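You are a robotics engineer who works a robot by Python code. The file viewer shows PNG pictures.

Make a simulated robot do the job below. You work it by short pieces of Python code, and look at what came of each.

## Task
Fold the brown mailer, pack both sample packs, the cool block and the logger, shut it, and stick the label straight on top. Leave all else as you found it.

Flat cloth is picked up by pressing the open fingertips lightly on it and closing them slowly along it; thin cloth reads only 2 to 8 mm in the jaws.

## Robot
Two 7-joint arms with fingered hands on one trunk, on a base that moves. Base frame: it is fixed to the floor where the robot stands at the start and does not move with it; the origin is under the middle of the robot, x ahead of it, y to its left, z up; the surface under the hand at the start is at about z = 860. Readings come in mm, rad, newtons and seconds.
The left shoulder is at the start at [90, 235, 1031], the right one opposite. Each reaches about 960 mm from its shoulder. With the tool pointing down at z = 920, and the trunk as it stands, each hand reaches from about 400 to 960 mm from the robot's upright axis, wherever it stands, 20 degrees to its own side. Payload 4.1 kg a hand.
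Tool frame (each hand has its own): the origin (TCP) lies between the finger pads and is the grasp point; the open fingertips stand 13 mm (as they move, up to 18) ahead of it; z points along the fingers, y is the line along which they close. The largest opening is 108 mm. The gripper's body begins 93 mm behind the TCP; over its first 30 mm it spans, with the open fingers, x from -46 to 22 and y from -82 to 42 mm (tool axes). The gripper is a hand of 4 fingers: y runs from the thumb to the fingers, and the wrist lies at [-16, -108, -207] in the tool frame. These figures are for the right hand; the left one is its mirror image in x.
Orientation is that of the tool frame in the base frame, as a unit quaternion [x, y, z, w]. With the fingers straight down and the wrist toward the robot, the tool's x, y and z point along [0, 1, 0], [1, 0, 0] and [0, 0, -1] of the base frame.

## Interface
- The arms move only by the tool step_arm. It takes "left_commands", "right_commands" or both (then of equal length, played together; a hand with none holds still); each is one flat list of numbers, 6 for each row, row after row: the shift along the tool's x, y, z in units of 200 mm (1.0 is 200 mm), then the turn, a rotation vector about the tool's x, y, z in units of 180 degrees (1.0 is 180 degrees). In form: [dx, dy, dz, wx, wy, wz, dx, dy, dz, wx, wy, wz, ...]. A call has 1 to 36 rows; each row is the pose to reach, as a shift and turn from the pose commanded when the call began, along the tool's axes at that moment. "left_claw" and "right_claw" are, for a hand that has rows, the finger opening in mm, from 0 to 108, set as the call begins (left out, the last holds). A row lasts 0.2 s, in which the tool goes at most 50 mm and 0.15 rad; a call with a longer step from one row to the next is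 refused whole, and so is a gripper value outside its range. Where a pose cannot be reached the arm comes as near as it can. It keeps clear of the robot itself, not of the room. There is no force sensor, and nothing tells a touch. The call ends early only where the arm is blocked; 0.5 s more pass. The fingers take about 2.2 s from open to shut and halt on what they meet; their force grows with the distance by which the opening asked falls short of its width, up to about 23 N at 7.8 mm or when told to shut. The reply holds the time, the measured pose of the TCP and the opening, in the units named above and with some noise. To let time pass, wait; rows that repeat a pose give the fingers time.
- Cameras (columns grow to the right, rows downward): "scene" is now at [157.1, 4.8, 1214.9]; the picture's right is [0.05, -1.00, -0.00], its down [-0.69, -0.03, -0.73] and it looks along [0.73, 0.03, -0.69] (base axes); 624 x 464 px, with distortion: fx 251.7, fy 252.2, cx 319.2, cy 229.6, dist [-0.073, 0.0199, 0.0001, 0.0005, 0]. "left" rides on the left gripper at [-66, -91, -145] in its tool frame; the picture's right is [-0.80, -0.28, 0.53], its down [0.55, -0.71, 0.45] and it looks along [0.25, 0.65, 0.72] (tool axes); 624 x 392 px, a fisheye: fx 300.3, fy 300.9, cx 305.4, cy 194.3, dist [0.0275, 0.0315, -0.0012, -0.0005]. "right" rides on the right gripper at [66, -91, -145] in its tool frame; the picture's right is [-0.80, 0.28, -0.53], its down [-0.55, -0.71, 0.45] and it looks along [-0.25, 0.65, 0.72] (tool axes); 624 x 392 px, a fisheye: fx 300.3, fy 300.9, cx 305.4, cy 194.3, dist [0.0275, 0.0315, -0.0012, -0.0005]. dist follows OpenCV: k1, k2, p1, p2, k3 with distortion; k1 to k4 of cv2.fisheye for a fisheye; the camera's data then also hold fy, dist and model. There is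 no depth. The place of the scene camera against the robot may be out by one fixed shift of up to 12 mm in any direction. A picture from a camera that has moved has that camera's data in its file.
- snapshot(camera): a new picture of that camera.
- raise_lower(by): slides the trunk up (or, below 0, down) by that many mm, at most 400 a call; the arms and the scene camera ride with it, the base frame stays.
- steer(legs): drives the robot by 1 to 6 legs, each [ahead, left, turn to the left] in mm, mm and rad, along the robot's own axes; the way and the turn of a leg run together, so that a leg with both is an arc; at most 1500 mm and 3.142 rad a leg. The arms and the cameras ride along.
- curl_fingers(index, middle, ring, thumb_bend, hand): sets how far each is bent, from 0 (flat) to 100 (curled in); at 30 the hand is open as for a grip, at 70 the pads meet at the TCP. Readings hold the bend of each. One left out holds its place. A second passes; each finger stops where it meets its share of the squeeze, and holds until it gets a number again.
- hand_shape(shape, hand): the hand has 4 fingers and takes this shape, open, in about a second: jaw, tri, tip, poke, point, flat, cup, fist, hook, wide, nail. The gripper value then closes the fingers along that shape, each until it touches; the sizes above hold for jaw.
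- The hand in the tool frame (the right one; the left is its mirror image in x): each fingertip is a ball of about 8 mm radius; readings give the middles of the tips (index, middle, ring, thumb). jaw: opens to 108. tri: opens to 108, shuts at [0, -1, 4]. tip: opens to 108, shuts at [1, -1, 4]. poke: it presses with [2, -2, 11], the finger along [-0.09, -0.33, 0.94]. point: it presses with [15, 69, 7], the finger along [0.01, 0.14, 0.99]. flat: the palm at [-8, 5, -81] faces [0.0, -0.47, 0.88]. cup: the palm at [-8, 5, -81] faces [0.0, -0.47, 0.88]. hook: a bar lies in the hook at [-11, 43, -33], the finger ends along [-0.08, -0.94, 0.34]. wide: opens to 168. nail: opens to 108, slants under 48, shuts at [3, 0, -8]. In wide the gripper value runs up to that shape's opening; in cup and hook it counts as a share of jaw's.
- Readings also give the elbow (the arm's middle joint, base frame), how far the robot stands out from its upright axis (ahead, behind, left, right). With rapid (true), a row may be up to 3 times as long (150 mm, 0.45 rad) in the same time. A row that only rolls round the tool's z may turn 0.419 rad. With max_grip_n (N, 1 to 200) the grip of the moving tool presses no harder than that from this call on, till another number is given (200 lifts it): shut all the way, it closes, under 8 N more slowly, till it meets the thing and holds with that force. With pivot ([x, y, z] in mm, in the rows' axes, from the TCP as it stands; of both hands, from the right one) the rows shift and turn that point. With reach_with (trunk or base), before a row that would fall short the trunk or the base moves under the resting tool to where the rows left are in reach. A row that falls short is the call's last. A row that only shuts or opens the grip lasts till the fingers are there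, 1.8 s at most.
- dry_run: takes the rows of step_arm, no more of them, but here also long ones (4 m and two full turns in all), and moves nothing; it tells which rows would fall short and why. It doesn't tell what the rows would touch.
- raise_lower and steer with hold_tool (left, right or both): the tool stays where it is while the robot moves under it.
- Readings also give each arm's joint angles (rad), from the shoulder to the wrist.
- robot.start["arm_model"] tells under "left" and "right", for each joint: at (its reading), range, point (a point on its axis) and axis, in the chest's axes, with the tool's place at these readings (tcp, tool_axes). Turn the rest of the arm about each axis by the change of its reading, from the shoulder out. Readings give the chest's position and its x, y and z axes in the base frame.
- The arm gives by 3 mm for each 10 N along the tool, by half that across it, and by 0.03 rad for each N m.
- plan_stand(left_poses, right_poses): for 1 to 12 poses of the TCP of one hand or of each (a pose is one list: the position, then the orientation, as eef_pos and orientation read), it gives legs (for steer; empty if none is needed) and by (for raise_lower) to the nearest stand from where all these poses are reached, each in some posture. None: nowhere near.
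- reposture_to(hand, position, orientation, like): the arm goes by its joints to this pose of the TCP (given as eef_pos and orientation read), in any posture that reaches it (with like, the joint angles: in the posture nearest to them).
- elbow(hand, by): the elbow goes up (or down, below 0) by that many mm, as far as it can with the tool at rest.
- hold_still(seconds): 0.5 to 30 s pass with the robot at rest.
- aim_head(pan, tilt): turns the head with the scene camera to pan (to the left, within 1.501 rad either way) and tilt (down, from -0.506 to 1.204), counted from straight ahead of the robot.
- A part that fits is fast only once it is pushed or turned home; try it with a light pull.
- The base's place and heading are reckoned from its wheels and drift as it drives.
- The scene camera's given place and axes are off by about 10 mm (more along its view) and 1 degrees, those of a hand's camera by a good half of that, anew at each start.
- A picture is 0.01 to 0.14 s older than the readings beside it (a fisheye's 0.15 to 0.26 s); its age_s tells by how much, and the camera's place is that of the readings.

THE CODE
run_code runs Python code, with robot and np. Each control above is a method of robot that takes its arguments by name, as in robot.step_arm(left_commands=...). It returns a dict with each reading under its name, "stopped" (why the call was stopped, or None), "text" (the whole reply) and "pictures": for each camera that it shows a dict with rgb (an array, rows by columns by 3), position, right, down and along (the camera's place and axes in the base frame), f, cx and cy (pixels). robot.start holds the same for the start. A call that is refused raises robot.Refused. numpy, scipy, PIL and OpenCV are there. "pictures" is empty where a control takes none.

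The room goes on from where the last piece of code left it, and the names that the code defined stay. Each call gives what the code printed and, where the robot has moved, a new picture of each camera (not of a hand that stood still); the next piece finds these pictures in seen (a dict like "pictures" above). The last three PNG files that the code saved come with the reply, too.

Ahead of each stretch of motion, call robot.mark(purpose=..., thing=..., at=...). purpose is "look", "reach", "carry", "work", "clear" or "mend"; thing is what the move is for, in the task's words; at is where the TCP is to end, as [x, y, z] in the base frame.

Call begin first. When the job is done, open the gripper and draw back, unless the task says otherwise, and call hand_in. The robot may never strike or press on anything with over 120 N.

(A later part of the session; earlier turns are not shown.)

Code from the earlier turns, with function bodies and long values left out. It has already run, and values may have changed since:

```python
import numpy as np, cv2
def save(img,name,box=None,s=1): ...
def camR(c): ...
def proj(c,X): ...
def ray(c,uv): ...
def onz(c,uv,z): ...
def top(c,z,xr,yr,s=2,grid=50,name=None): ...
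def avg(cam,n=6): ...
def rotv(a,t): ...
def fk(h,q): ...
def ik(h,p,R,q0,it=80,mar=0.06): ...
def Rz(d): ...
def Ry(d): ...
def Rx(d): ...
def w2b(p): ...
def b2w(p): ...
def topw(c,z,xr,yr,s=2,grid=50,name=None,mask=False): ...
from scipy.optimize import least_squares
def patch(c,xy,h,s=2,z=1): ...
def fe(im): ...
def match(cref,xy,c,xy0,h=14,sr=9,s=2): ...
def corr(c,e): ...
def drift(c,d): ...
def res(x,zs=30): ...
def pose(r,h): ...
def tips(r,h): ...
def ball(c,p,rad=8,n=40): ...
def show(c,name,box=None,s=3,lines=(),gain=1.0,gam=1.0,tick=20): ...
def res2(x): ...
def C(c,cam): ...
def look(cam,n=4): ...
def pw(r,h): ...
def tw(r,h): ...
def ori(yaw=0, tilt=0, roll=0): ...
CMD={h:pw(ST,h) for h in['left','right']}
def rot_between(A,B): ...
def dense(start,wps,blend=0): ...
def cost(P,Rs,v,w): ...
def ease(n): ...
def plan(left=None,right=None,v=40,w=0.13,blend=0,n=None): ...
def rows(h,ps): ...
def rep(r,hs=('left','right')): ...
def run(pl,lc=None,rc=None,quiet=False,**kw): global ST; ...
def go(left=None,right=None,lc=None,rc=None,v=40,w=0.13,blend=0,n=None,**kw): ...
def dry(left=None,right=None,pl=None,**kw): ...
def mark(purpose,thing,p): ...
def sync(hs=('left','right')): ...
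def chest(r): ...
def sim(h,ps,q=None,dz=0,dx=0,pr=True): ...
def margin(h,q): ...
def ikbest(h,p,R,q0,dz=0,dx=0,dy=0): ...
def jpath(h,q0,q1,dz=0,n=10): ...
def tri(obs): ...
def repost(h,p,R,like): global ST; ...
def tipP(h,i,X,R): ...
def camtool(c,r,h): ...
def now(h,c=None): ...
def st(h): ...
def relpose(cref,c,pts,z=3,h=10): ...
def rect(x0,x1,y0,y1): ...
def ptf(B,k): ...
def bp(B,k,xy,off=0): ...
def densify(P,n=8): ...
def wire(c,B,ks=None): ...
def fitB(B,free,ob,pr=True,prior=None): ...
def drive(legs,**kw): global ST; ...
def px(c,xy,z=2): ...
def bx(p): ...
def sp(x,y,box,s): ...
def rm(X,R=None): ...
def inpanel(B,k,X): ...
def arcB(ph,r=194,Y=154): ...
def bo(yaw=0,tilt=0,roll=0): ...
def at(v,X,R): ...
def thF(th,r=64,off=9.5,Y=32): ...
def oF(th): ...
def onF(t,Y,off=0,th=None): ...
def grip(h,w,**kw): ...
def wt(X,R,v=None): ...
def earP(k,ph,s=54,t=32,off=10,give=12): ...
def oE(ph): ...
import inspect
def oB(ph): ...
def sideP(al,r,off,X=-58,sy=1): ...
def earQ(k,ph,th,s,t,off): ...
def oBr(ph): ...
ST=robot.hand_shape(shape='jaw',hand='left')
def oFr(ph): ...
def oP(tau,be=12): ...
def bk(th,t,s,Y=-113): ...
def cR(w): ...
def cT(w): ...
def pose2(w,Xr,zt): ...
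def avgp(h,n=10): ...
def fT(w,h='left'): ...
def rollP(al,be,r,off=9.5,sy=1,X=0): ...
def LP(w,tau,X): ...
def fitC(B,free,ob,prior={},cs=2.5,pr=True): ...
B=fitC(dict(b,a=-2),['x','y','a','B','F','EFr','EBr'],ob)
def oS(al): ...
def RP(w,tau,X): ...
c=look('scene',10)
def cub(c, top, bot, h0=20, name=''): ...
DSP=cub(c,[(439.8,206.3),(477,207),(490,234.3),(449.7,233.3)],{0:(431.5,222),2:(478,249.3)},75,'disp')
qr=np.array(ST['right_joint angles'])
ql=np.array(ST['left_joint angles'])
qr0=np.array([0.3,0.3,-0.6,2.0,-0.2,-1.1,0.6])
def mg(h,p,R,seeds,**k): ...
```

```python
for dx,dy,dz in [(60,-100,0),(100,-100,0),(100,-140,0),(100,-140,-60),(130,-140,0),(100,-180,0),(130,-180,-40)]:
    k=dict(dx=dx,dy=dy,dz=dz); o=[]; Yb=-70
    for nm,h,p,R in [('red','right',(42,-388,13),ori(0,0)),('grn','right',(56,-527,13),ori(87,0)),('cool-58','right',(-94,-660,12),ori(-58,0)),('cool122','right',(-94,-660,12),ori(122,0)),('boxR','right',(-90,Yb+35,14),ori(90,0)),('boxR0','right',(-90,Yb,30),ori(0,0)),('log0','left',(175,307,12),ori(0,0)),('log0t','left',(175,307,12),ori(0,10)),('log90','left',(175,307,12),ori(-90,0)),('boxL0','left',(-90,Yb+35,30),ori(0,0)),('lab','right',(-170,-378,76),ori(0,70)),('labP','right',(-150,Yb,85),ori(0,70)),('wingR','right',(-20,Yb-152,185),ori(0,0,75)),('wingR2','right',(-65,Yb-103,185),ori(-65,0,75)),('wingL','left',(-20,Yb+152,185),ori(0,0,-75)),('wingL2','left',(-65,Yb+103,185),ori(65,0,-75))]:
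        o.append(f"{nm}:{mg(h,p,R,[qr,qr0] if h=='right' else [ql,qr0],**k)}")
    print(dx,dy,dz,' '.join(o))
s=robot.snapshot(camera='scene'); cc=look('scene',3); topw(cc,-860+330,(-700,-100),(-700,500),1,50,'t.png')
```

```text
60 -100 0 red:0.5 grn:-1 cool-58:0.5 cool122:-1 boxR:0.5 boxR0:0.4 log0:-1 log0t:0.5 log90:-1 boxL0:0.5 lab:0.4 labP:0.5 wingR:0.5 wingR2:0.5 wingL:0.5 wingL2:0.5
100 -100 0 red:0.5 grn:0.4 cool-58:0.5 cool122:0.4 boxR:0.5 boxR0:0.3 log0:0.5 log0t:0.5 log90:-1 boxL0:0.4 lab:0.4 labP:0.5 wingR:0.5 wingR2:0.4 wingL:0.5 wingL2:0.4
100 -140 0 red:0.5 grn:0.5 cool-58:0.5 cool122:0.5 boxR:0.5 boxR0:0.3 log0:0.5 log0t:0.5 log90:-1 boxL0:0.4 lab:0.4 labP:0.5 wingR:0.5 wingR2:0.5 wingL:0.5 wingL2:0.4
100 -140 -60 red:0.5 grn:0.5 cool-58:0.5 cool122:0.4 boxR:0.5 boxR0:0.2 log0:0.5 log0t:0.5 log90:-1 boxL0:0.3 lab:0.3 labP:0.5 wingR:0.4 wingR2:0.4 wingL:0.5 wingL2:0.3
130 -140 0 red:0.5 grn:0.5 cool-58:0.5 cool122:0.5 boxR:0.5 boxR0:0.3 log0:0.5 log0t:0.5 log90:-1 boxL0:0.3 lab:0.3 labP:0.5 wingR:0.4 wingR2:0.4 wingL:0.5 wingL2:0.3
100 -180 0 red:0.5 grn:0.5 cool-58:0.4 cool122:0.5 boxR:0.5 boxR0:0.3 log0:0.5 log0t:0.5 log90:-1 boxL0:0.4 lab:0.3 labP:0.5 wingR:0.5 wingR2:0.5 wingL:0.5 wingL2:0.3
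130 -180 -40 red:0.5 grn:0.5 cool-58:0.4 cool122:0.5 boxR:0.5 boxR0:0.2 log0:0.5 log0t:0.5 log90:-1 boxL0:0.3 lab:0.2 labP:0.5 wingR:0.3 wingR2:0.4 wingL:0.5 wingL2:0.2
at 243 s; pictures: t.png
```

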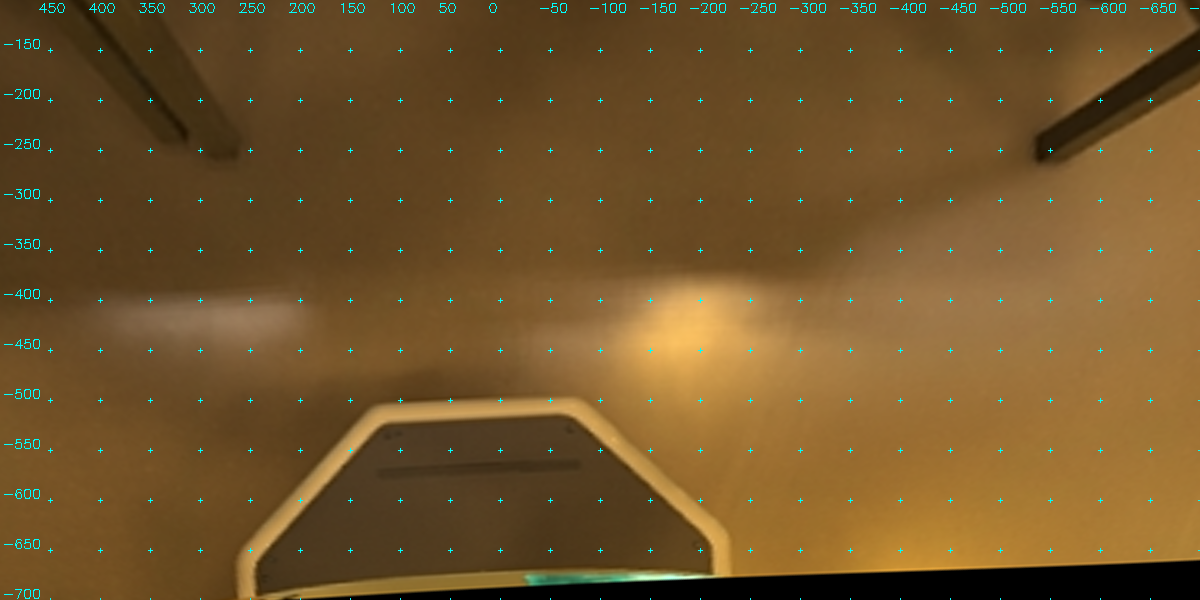

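```python
import inspect
B.update(Sr=90,Pr=90,Ir=90,y=146,EFr=90,EBr=90)
c=look('scene'); cl=look('left'); cr=look('right')
show(c,'s.png',None,2,lines=wire(c,B))
show(cl,'l.png',None,2); show(cr,'r.png',None,2)
print(tw(ST,'left'),tw(ST,'right'),chest(ST))
print(CMD)
import dis
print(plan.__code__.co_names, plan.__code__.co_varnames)
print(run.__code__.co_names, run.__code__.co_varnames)
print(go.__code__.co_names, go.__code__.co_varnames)
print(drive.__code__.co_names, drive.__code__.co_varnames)
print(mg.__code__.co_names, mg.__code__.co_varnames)
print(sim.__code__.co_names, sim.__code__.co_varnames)
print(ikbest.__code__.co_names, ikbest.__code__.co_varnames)
```

```text
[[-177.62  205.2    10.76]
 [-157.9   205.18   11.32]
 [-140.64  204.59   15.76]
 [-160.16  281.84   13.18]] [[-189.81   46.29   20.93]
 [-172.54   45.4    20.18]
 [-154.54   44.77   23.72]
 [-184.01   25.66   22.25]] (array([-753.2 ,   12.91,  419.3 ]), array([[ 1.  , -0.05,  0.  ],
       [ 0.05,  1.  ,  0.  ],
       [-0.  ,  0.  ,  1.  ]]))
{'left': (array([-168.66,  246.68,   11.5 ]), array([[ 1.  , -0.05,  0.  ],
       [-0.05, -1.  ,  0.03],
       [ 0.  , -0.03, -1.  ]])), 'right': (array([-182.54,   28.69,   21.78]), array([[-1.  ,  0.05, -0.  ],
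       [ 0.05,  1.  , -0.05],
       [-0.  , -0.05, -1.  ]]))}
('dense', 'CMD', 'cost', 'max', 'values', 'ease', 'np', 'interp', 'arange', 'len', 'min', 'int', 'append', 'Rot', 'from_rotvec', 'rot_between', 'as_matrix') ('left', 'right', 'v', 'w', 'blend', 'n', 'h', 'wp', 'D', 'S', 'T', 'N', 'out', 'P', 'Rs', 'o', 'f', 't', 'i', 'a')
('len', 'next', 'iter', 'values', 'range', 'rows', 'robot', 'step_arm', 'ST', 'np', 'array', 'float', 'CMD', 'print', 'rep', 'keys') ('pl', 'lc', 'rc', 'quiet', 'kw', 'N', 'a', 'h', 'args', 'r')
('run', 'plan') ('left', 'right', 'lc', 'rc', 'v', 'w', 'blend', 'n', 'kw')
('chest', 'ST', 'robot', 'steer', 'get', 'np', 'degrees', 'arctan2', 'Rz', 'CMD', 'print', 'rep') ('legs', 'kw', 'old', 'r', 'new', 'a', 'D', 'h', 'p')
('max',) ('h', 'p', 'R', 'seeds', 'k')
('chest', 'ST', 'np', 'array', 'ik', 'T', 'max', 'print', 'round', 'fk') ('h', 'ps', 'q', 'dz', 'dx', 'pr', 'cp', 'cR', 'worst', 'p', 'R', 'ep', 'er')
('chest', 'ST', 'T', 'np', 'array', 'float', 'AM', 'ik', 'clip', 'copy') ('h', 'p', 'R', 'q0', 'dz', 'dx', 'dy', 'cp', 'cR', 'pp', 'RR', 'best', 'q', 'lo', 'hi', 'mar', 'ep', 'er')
at 243 s; pictures: s.png, l.png, r.png
```

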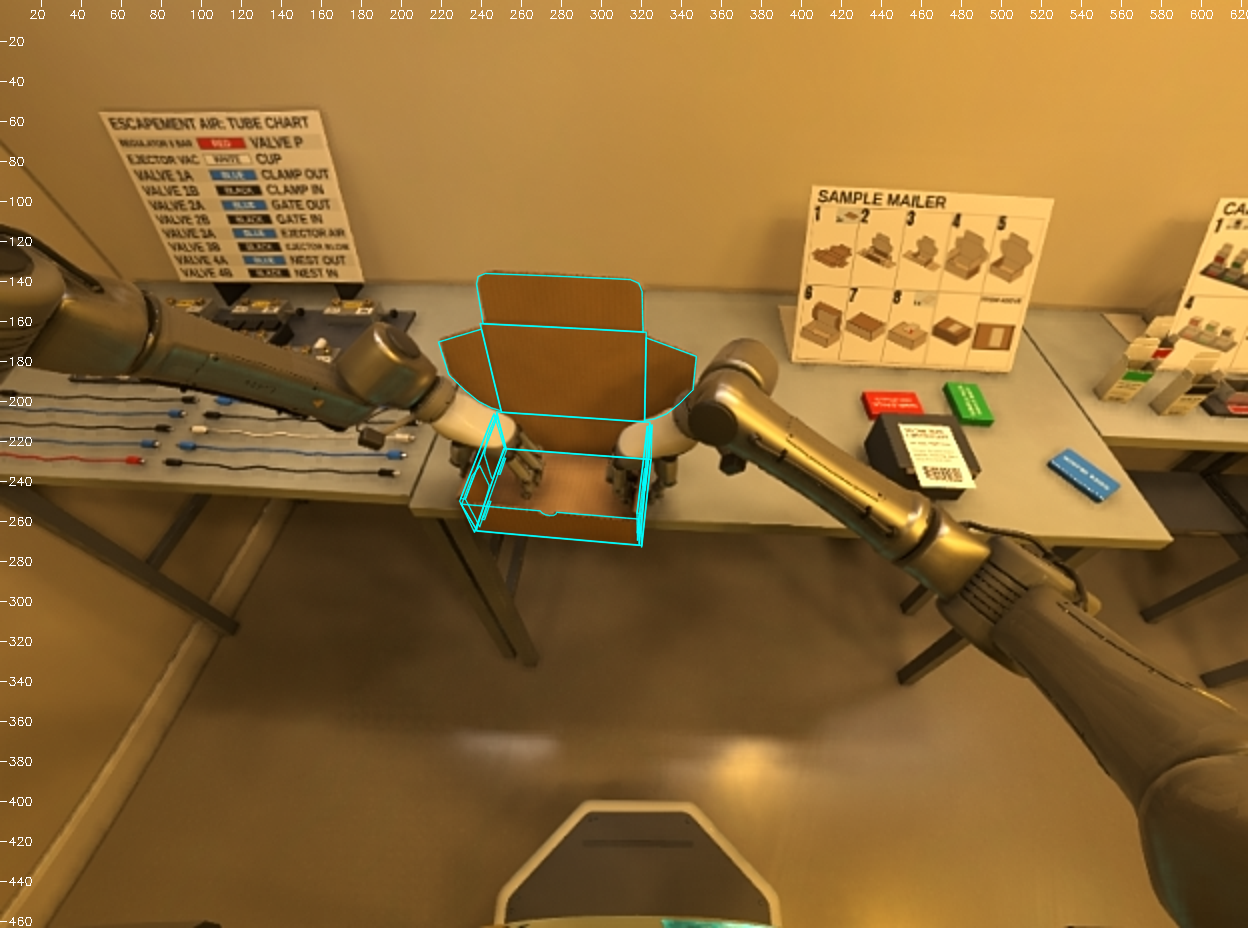

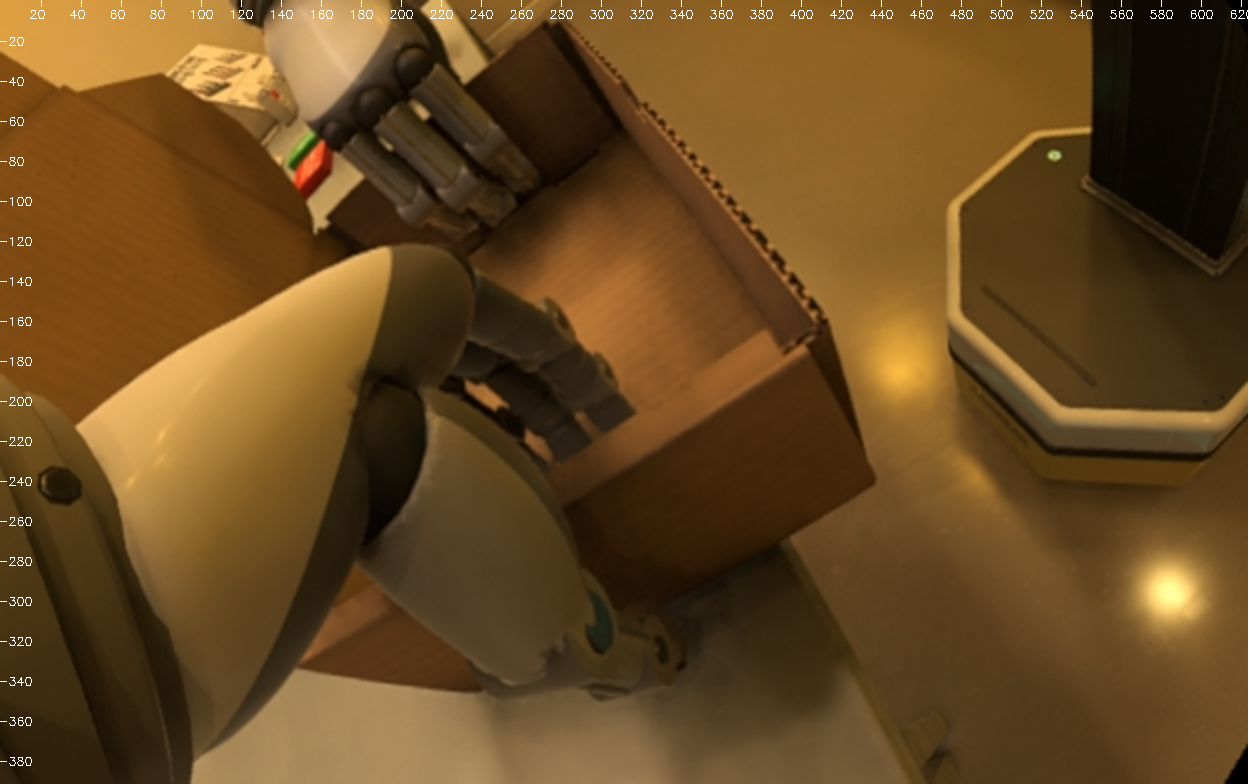

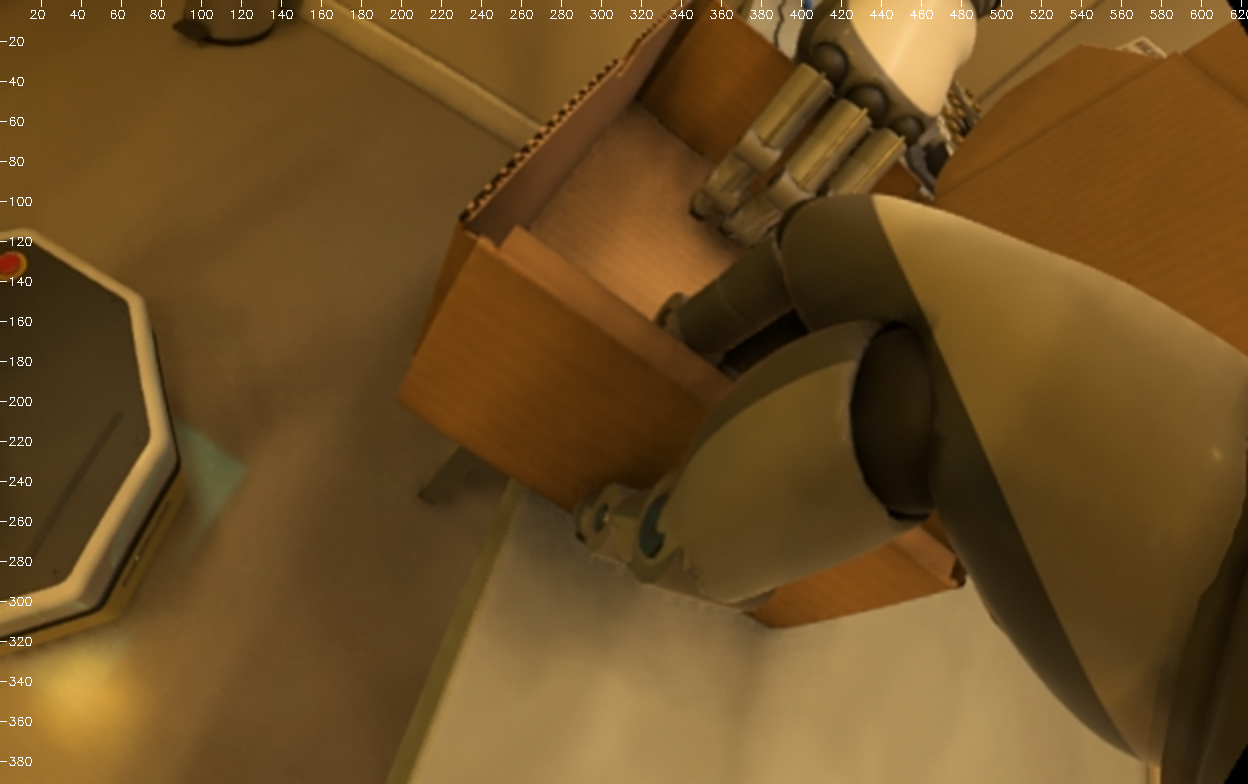

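```python
c=look('scene',8); cl=look('left',8)
show(c,'s.png',(390,85,530,190),9)
show(cl,'l.png',(150,0,340,140),6,gam=0.6)
```

```text
at 243 s; pictures: s.png, l.png
```

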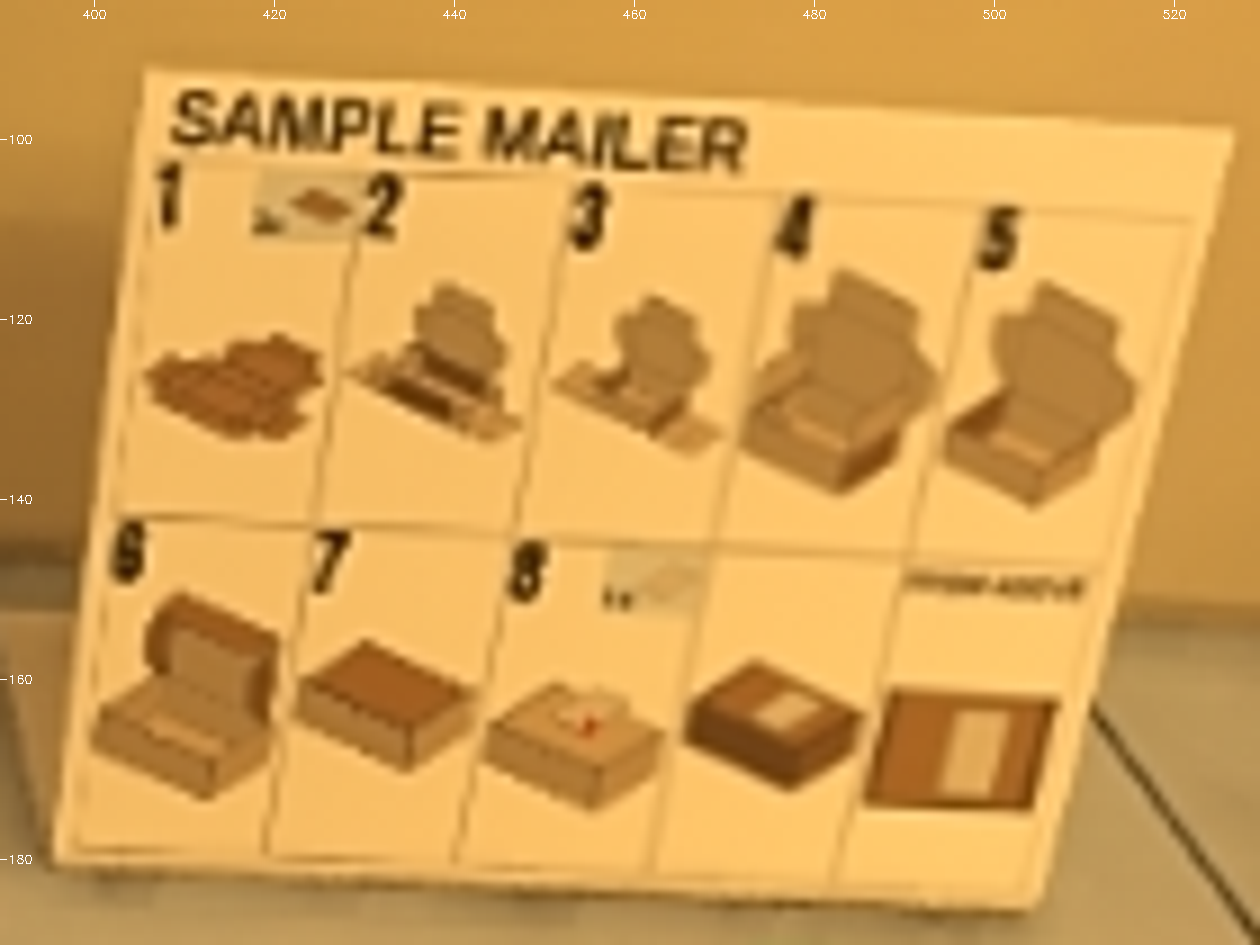

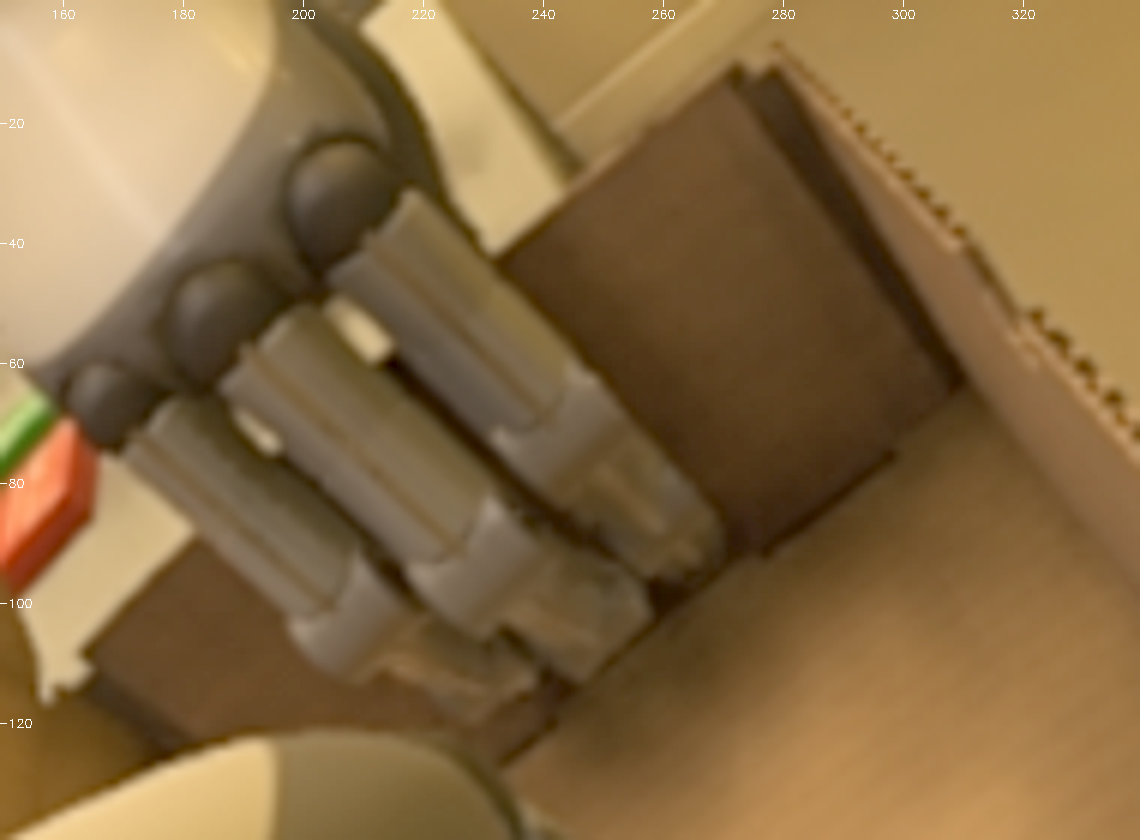

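```python
def merge(L=None,R=None,dl=0,dr=0):
    out={}
    if L is not None: out['left']=[CMD['left']]*dl+list(L['left'])
    if R is not None: out['right']=[CMD['right']]*dr+list(R['right'])
    N=max(len(v) for v in out.values())
    for h in out: out[h]=out[h]+[out[h][-1]]*(N-len(out[h]))
    return out
A=np.array
pL,RL=CMD['left']; pR,RR=CMD['right']
L=plan(left=[(pL+A([0,6,100]),RL),(A([-80,385,175.]),ori(-15,0))],v=40,blend=25)
D=Rz(2.6) if True else None
print(D)
tgt=A([-100,-70,0])+D@(pR-A([-166,146,0]))+A([0,0,1.5])
Rr=plan(right=[(tgt,D@RR)],v=24)
pl=merge(L,Rr,0,4)
for a,b in zip(pl['left'],pl['right']): print(a[0].round(),b[0].round())
dry(pl=pl)
```

```text
[[ 1.   -0.05  0.  ]
 [ 0.05  1.    0.  ]
 [ 0.    0.    1.  ]]
[-169.  247.   25.] [-183.   29.   22.]
[-169.  249.   54.] [-183.   29.   22.]
[-169.  252.   93.] [-183.   29.   22.]
[-163.  261.  115.] [-183.   29.   22.]
[-155.  273.  121.] [-180.   21.   22.]
[-147.  285.  127.] [-175.    5.   22.]
[-139.  297.  133.] [-168.  -16.   22.]
[-130.  310.  139.] [-161.  -37.   22.]
[-122.  322.  145.] [-154.  -58.   22.]
[-114.  334.  151.] [-147.  -80.   23.]
[-106.  347.  157.] [-140. -101.   23.]
[-97. 359. 163.] [-133. -122.   23.]
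[-89. 371. 168.] [-126. -143.   23.]
[-83. 381. 173.] [-119. -165.   23.]
[-80. 385. 175.] [-114. -181.   23.]
[-80. 385. 175.] [-111. -188.   23.]
16 every row is in reach
left fingertips at the last pose, as now bent (base frame): [[470.0, 680.0, 1030.0], [469.0, 699.0, 1030.0], [471.0, 716.0, 1034.0], [393.0, 699.0, 1031.0]]
right fingertips at the last pose, as now bent (base frame): [[492.0, 138.0, 880.0], [510.0, 141.0, 880.0], [528.0, 145.0, 884.0], [503.0, 120.0, 882.0]]
at 243 s; pictures: scene
```

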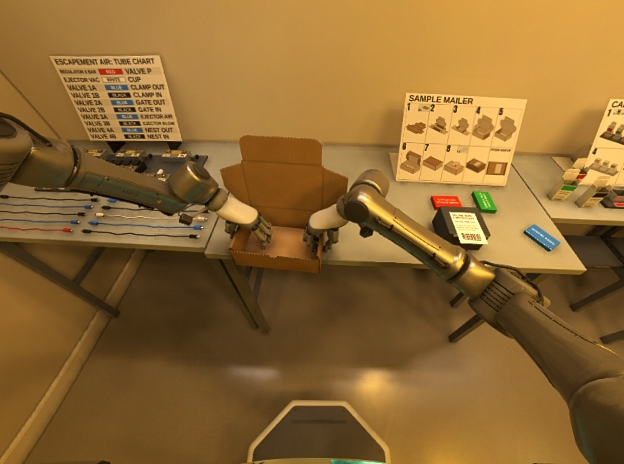

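```python
L=plan(left=[(pL+A([0,6,100]),RL),(A([-160,330,150.]),ori(-55,0)),(A([-105,390,175.]),ori(-15,0))],v=40,blend=25)
pl=merge(L,Rr,0,4)
mark('carry','brown mailer',tgt)
r=run(pl)
c=look('scene'); cr=look('right')
B.update(x=-100,y=-70,a=0)
show(c,'s.png',None,2,lines=wire(c,B)); show(cr,'r.png',None,2)
```

```text
t 247.5 rows 16
left tcp [-106.1  389.3  174.3] err [-1.1 -0.7 -0.7] [-0.2  0.1 -0.2] w 60.4 q [ 1.94  1.22 -2.59  1.65 -0.55  0.1   2.69] elb [-452.  520.  600.]
   tips [[-71.7, 370.3, 169.9], [-66.1, 389.2, 170.3], [-61.9, 405.9, 174.5], [-141.5, 403.7, 170.8]]
right tcp [-112.5 -187.3   24.6] err [-1.3  0.6  1.3] [ 0.1  0.1 -0.1] w 12.8 q [ 0.67  0.74 -0.57  1.6   1.44 -1.38 -0.89] elb [-411. -430.  219.]
   tips [[-121.1, -170.0, 21.3], [-103.8, -170.2, 20.5], [-85.3, -171.4, 24.9], [-114.4, -190.4, 22.7]]
at 248 s; pictures: scene, right, left, s.png, r.png
```

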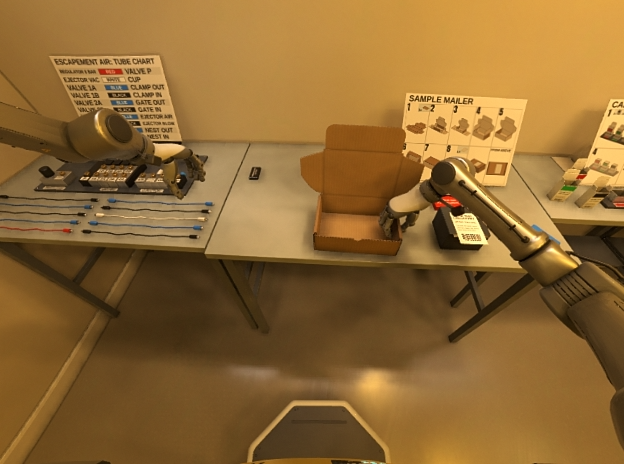

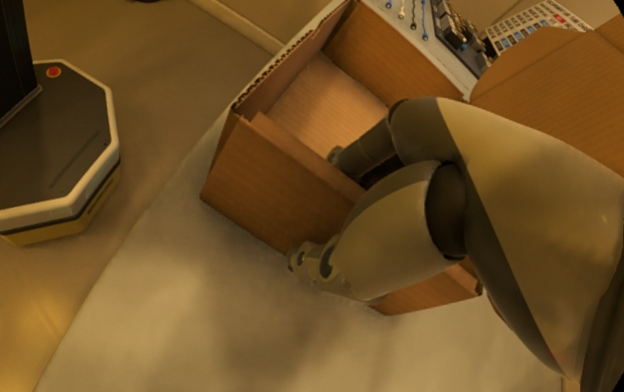

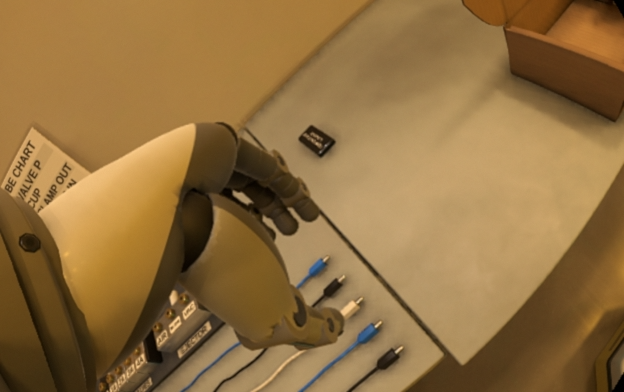

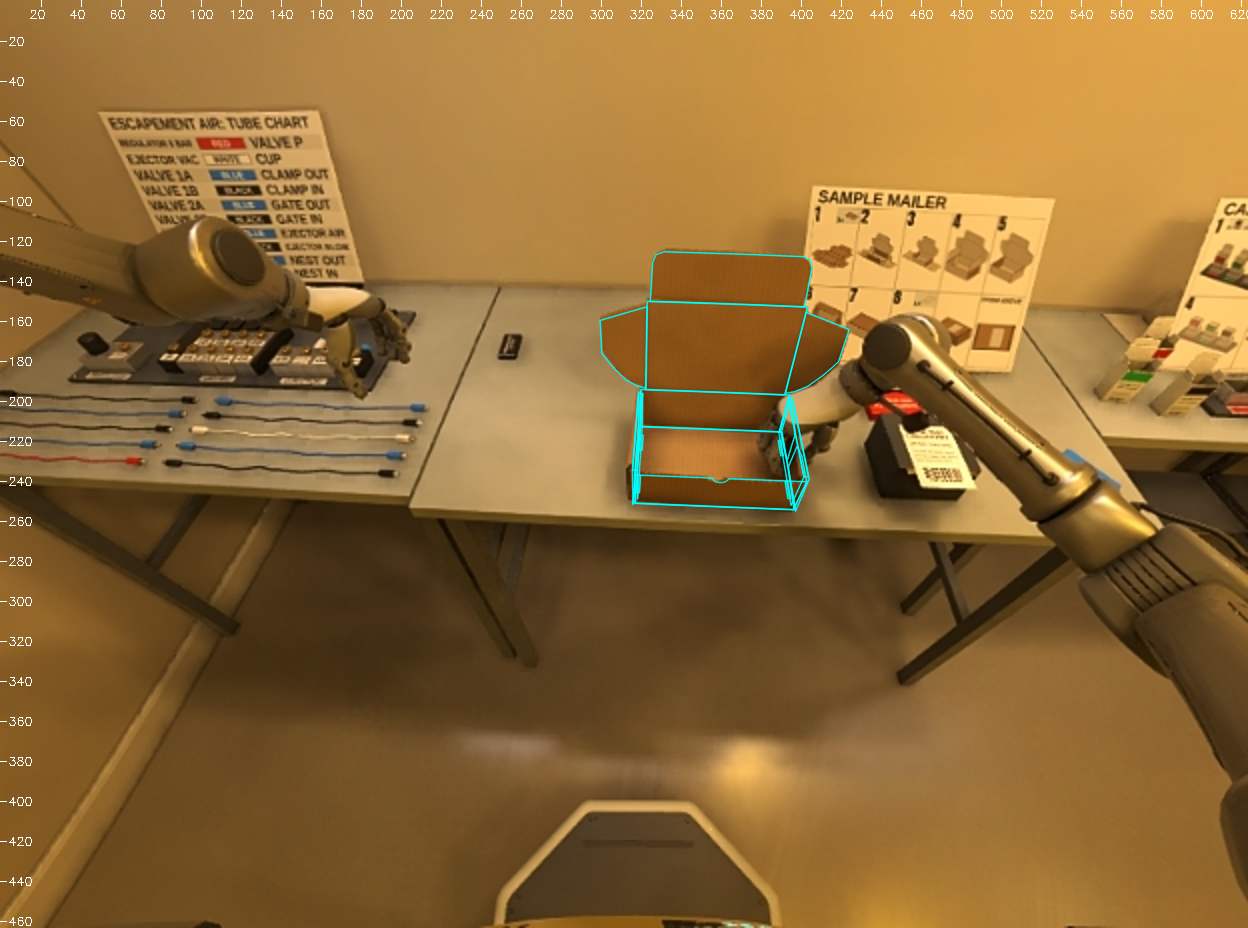

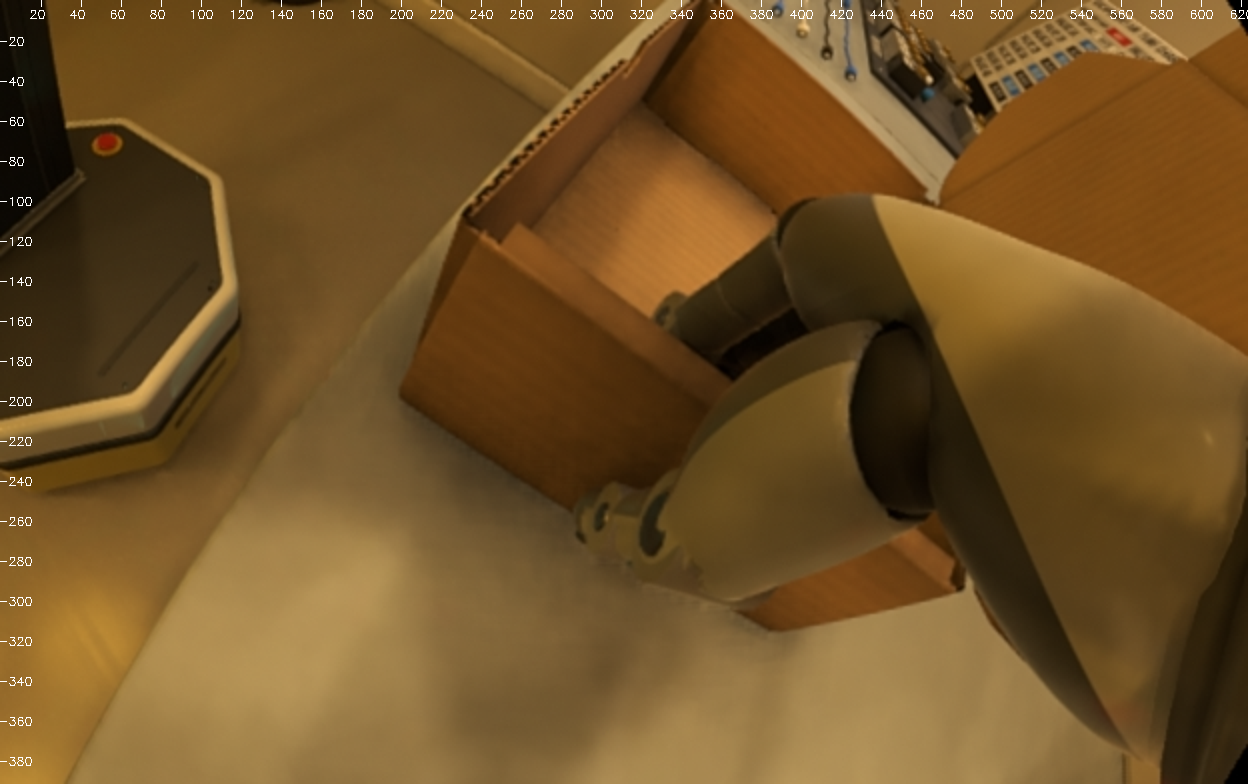

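```python
mark('clear','brown mailer',CMD['right'][0]+A([0,4,2]))
r=go(right=[(CMD['right'][0]+A([0,4,2]),CMD['right'][1])],rc=64,n=4)
c=look('scene',8); cr=look('right'); cl=look('left',8)
show(c,'s.png',(290,110,440,270),7,gam=0.7); show(cr,'r.png',None,2,gam=0.8); show(cl,'l.png',(440,0,624,140),6,gam=0.7)
```

```text
t 250.0 rows 4
right tcp [-112.4 -183.4   25.7] err [-1.2  0.6  0.4] [ 0.1  0.1 -0.1] w 65.0 q [ 0.67  0.74 -0.57  1.6   1.43 -1.38 -0.88] elb [-413. -426.  221.]
   tips [[-121.5, -144.2, 19.2], [-102.1, -143.9, 20.3], [-84.6, -143.0, 23.9], [-108.8, -223.1, 25.0]]
at 250 s; pictures: scene, right, s.png, r.png, l.png
```

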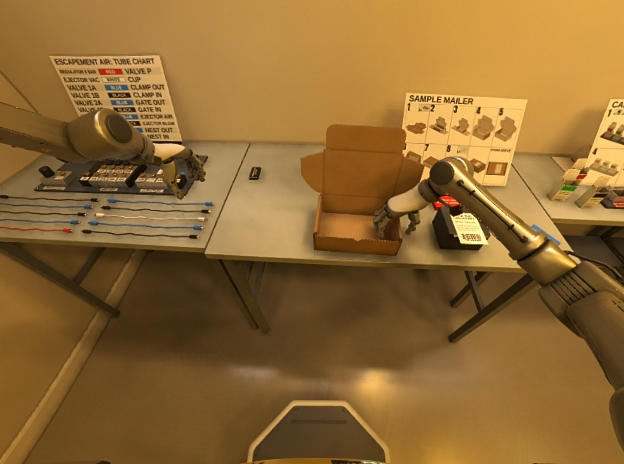

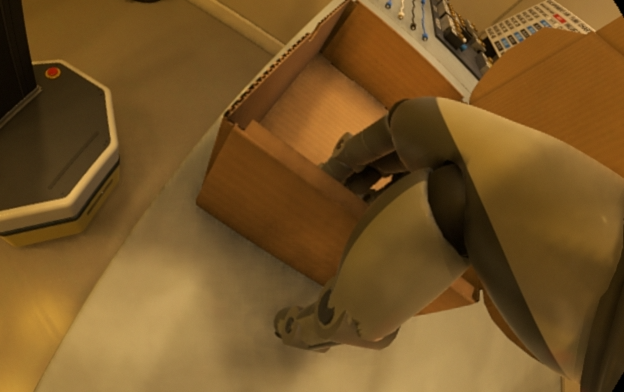

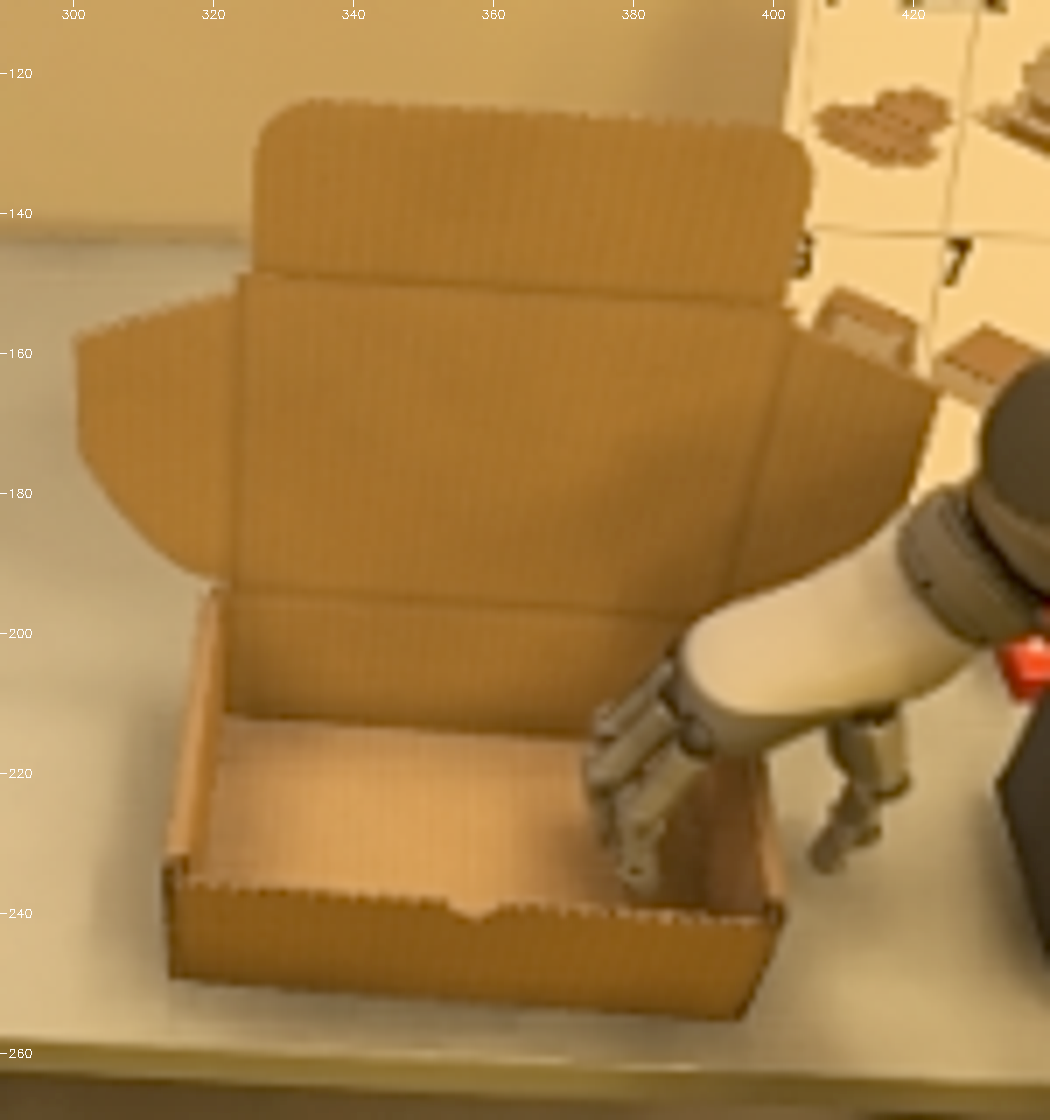

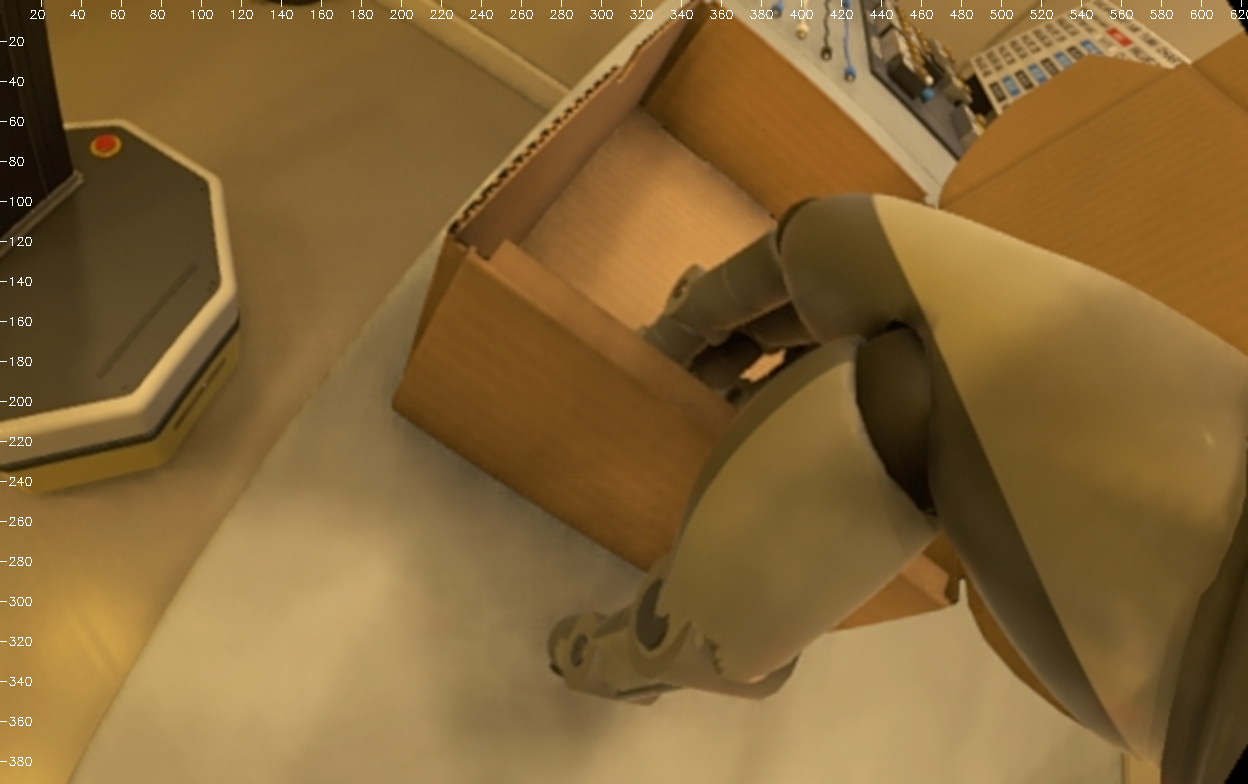

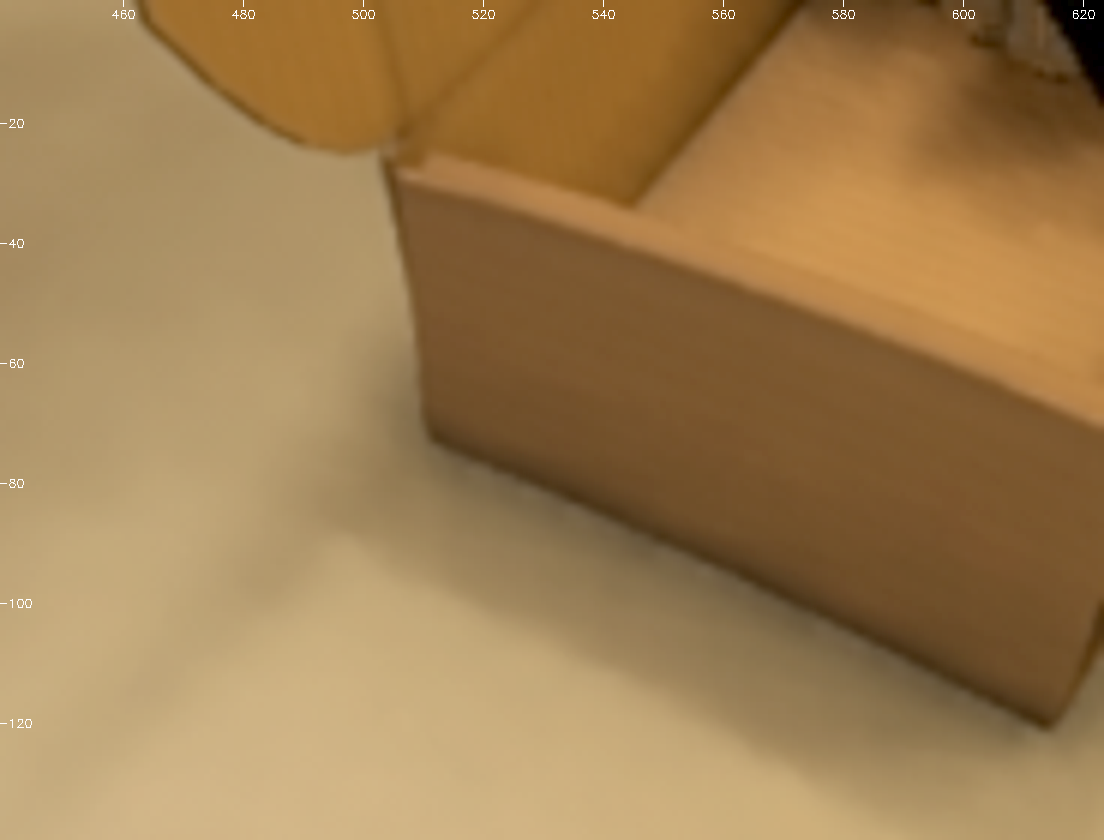

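```python
pR,RR=CMD['right']
pl=plan(right=[(pR+A([-3,-2,100]),RR),(A([-135,-225,150.]),ori(55)),(A([-130,-255,165.]),ori(10))],v=42,w=0.14,blend=25)
dry(pl=pl)
mark('clear','brown mailer',pl['right'][-1][0])
r=run(pl,rc=76)
cp,cR=chest(ST)
d=cR[:2,:2].T@A([100,-140.])
mark('reach','sample pack',CMD['right'][0]+A([100,-140,0]))
r=drive([[float(d[0]),float(d[1]),0.0]])
print(chest(ST))
c=look('scene',8); cr=look('right'); cl=look('left')
show(c,'s.png',None,2,lines=wire(c,B)); show(cr,'r.png',None,2); show(cl,'l.png',None,2)
```

```text
15 every row is in reach
right fingertips at the last pose, as now bent (base frame): [[532.0, 75.0, 1020.0], [539.0, 57.0, 1021.0], [545.0, 41.0, 1025.0], [462.0, 35.0, 1022.0]]
t 253.5 rows 15
right tcp [-129.7 -254.4  165.5] err [0.3 0.6 0.5] [ 0.5 -0.  -0.2] w 76.8 q [ 0.48  0.87 -0.38  2.17  0.69 -1.54  0.72] elb [-471. -483.  215.]
   tips [[-86.7, -237.6, 160.6], [-83.6, -256.3, 161.7], [-79.7, -273.0, 164.8], [-173.7, -267.3, 162.6]]
None 255.6 [-655.36 -123.7   420.3 ]
left tcp [-10.2 257.1 175.3] err [-0.1 -0.9  0.3] [-0.3  0.1 -0.3] w 60.4 q [ 1.95  1.22 -2.59  1.65 -0.55  0.1   2.69] elb [-359.  385.  598.]
   tips [[24.3, 238.2, 171.0], [29.8, 257.1, 171.3], [34.0, 274.0, 175.6], [-45.6, 271.3, 171.8]]
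right tcp [ -31.2 -387.4  165.3] err [ 0.3 -0.3  0.3] [ 0.4  0.1 -0.3] w 76.8 q [ 0.49  0.87 -0.38  2.17  0.69 -1.54  0.71] elb [-372. -619.  216.]
   tips [[11.6, -370.3, 160.4], [14.9, -389.0, 161.4], [18.8, -405.7, 164.6], [-75.2, -400.6, 162.5]]
(array([-655.36, -123.7 ,  420.3 ]), array([[ 1.  , -0.05,  0.  ],
       [ 0.05,  1.  ,  0.  ],
       [-0.  , -0.  ,  1.  ]]))
at 256 s; pictures: scene, right, left, s.png, r.png, l.png
```

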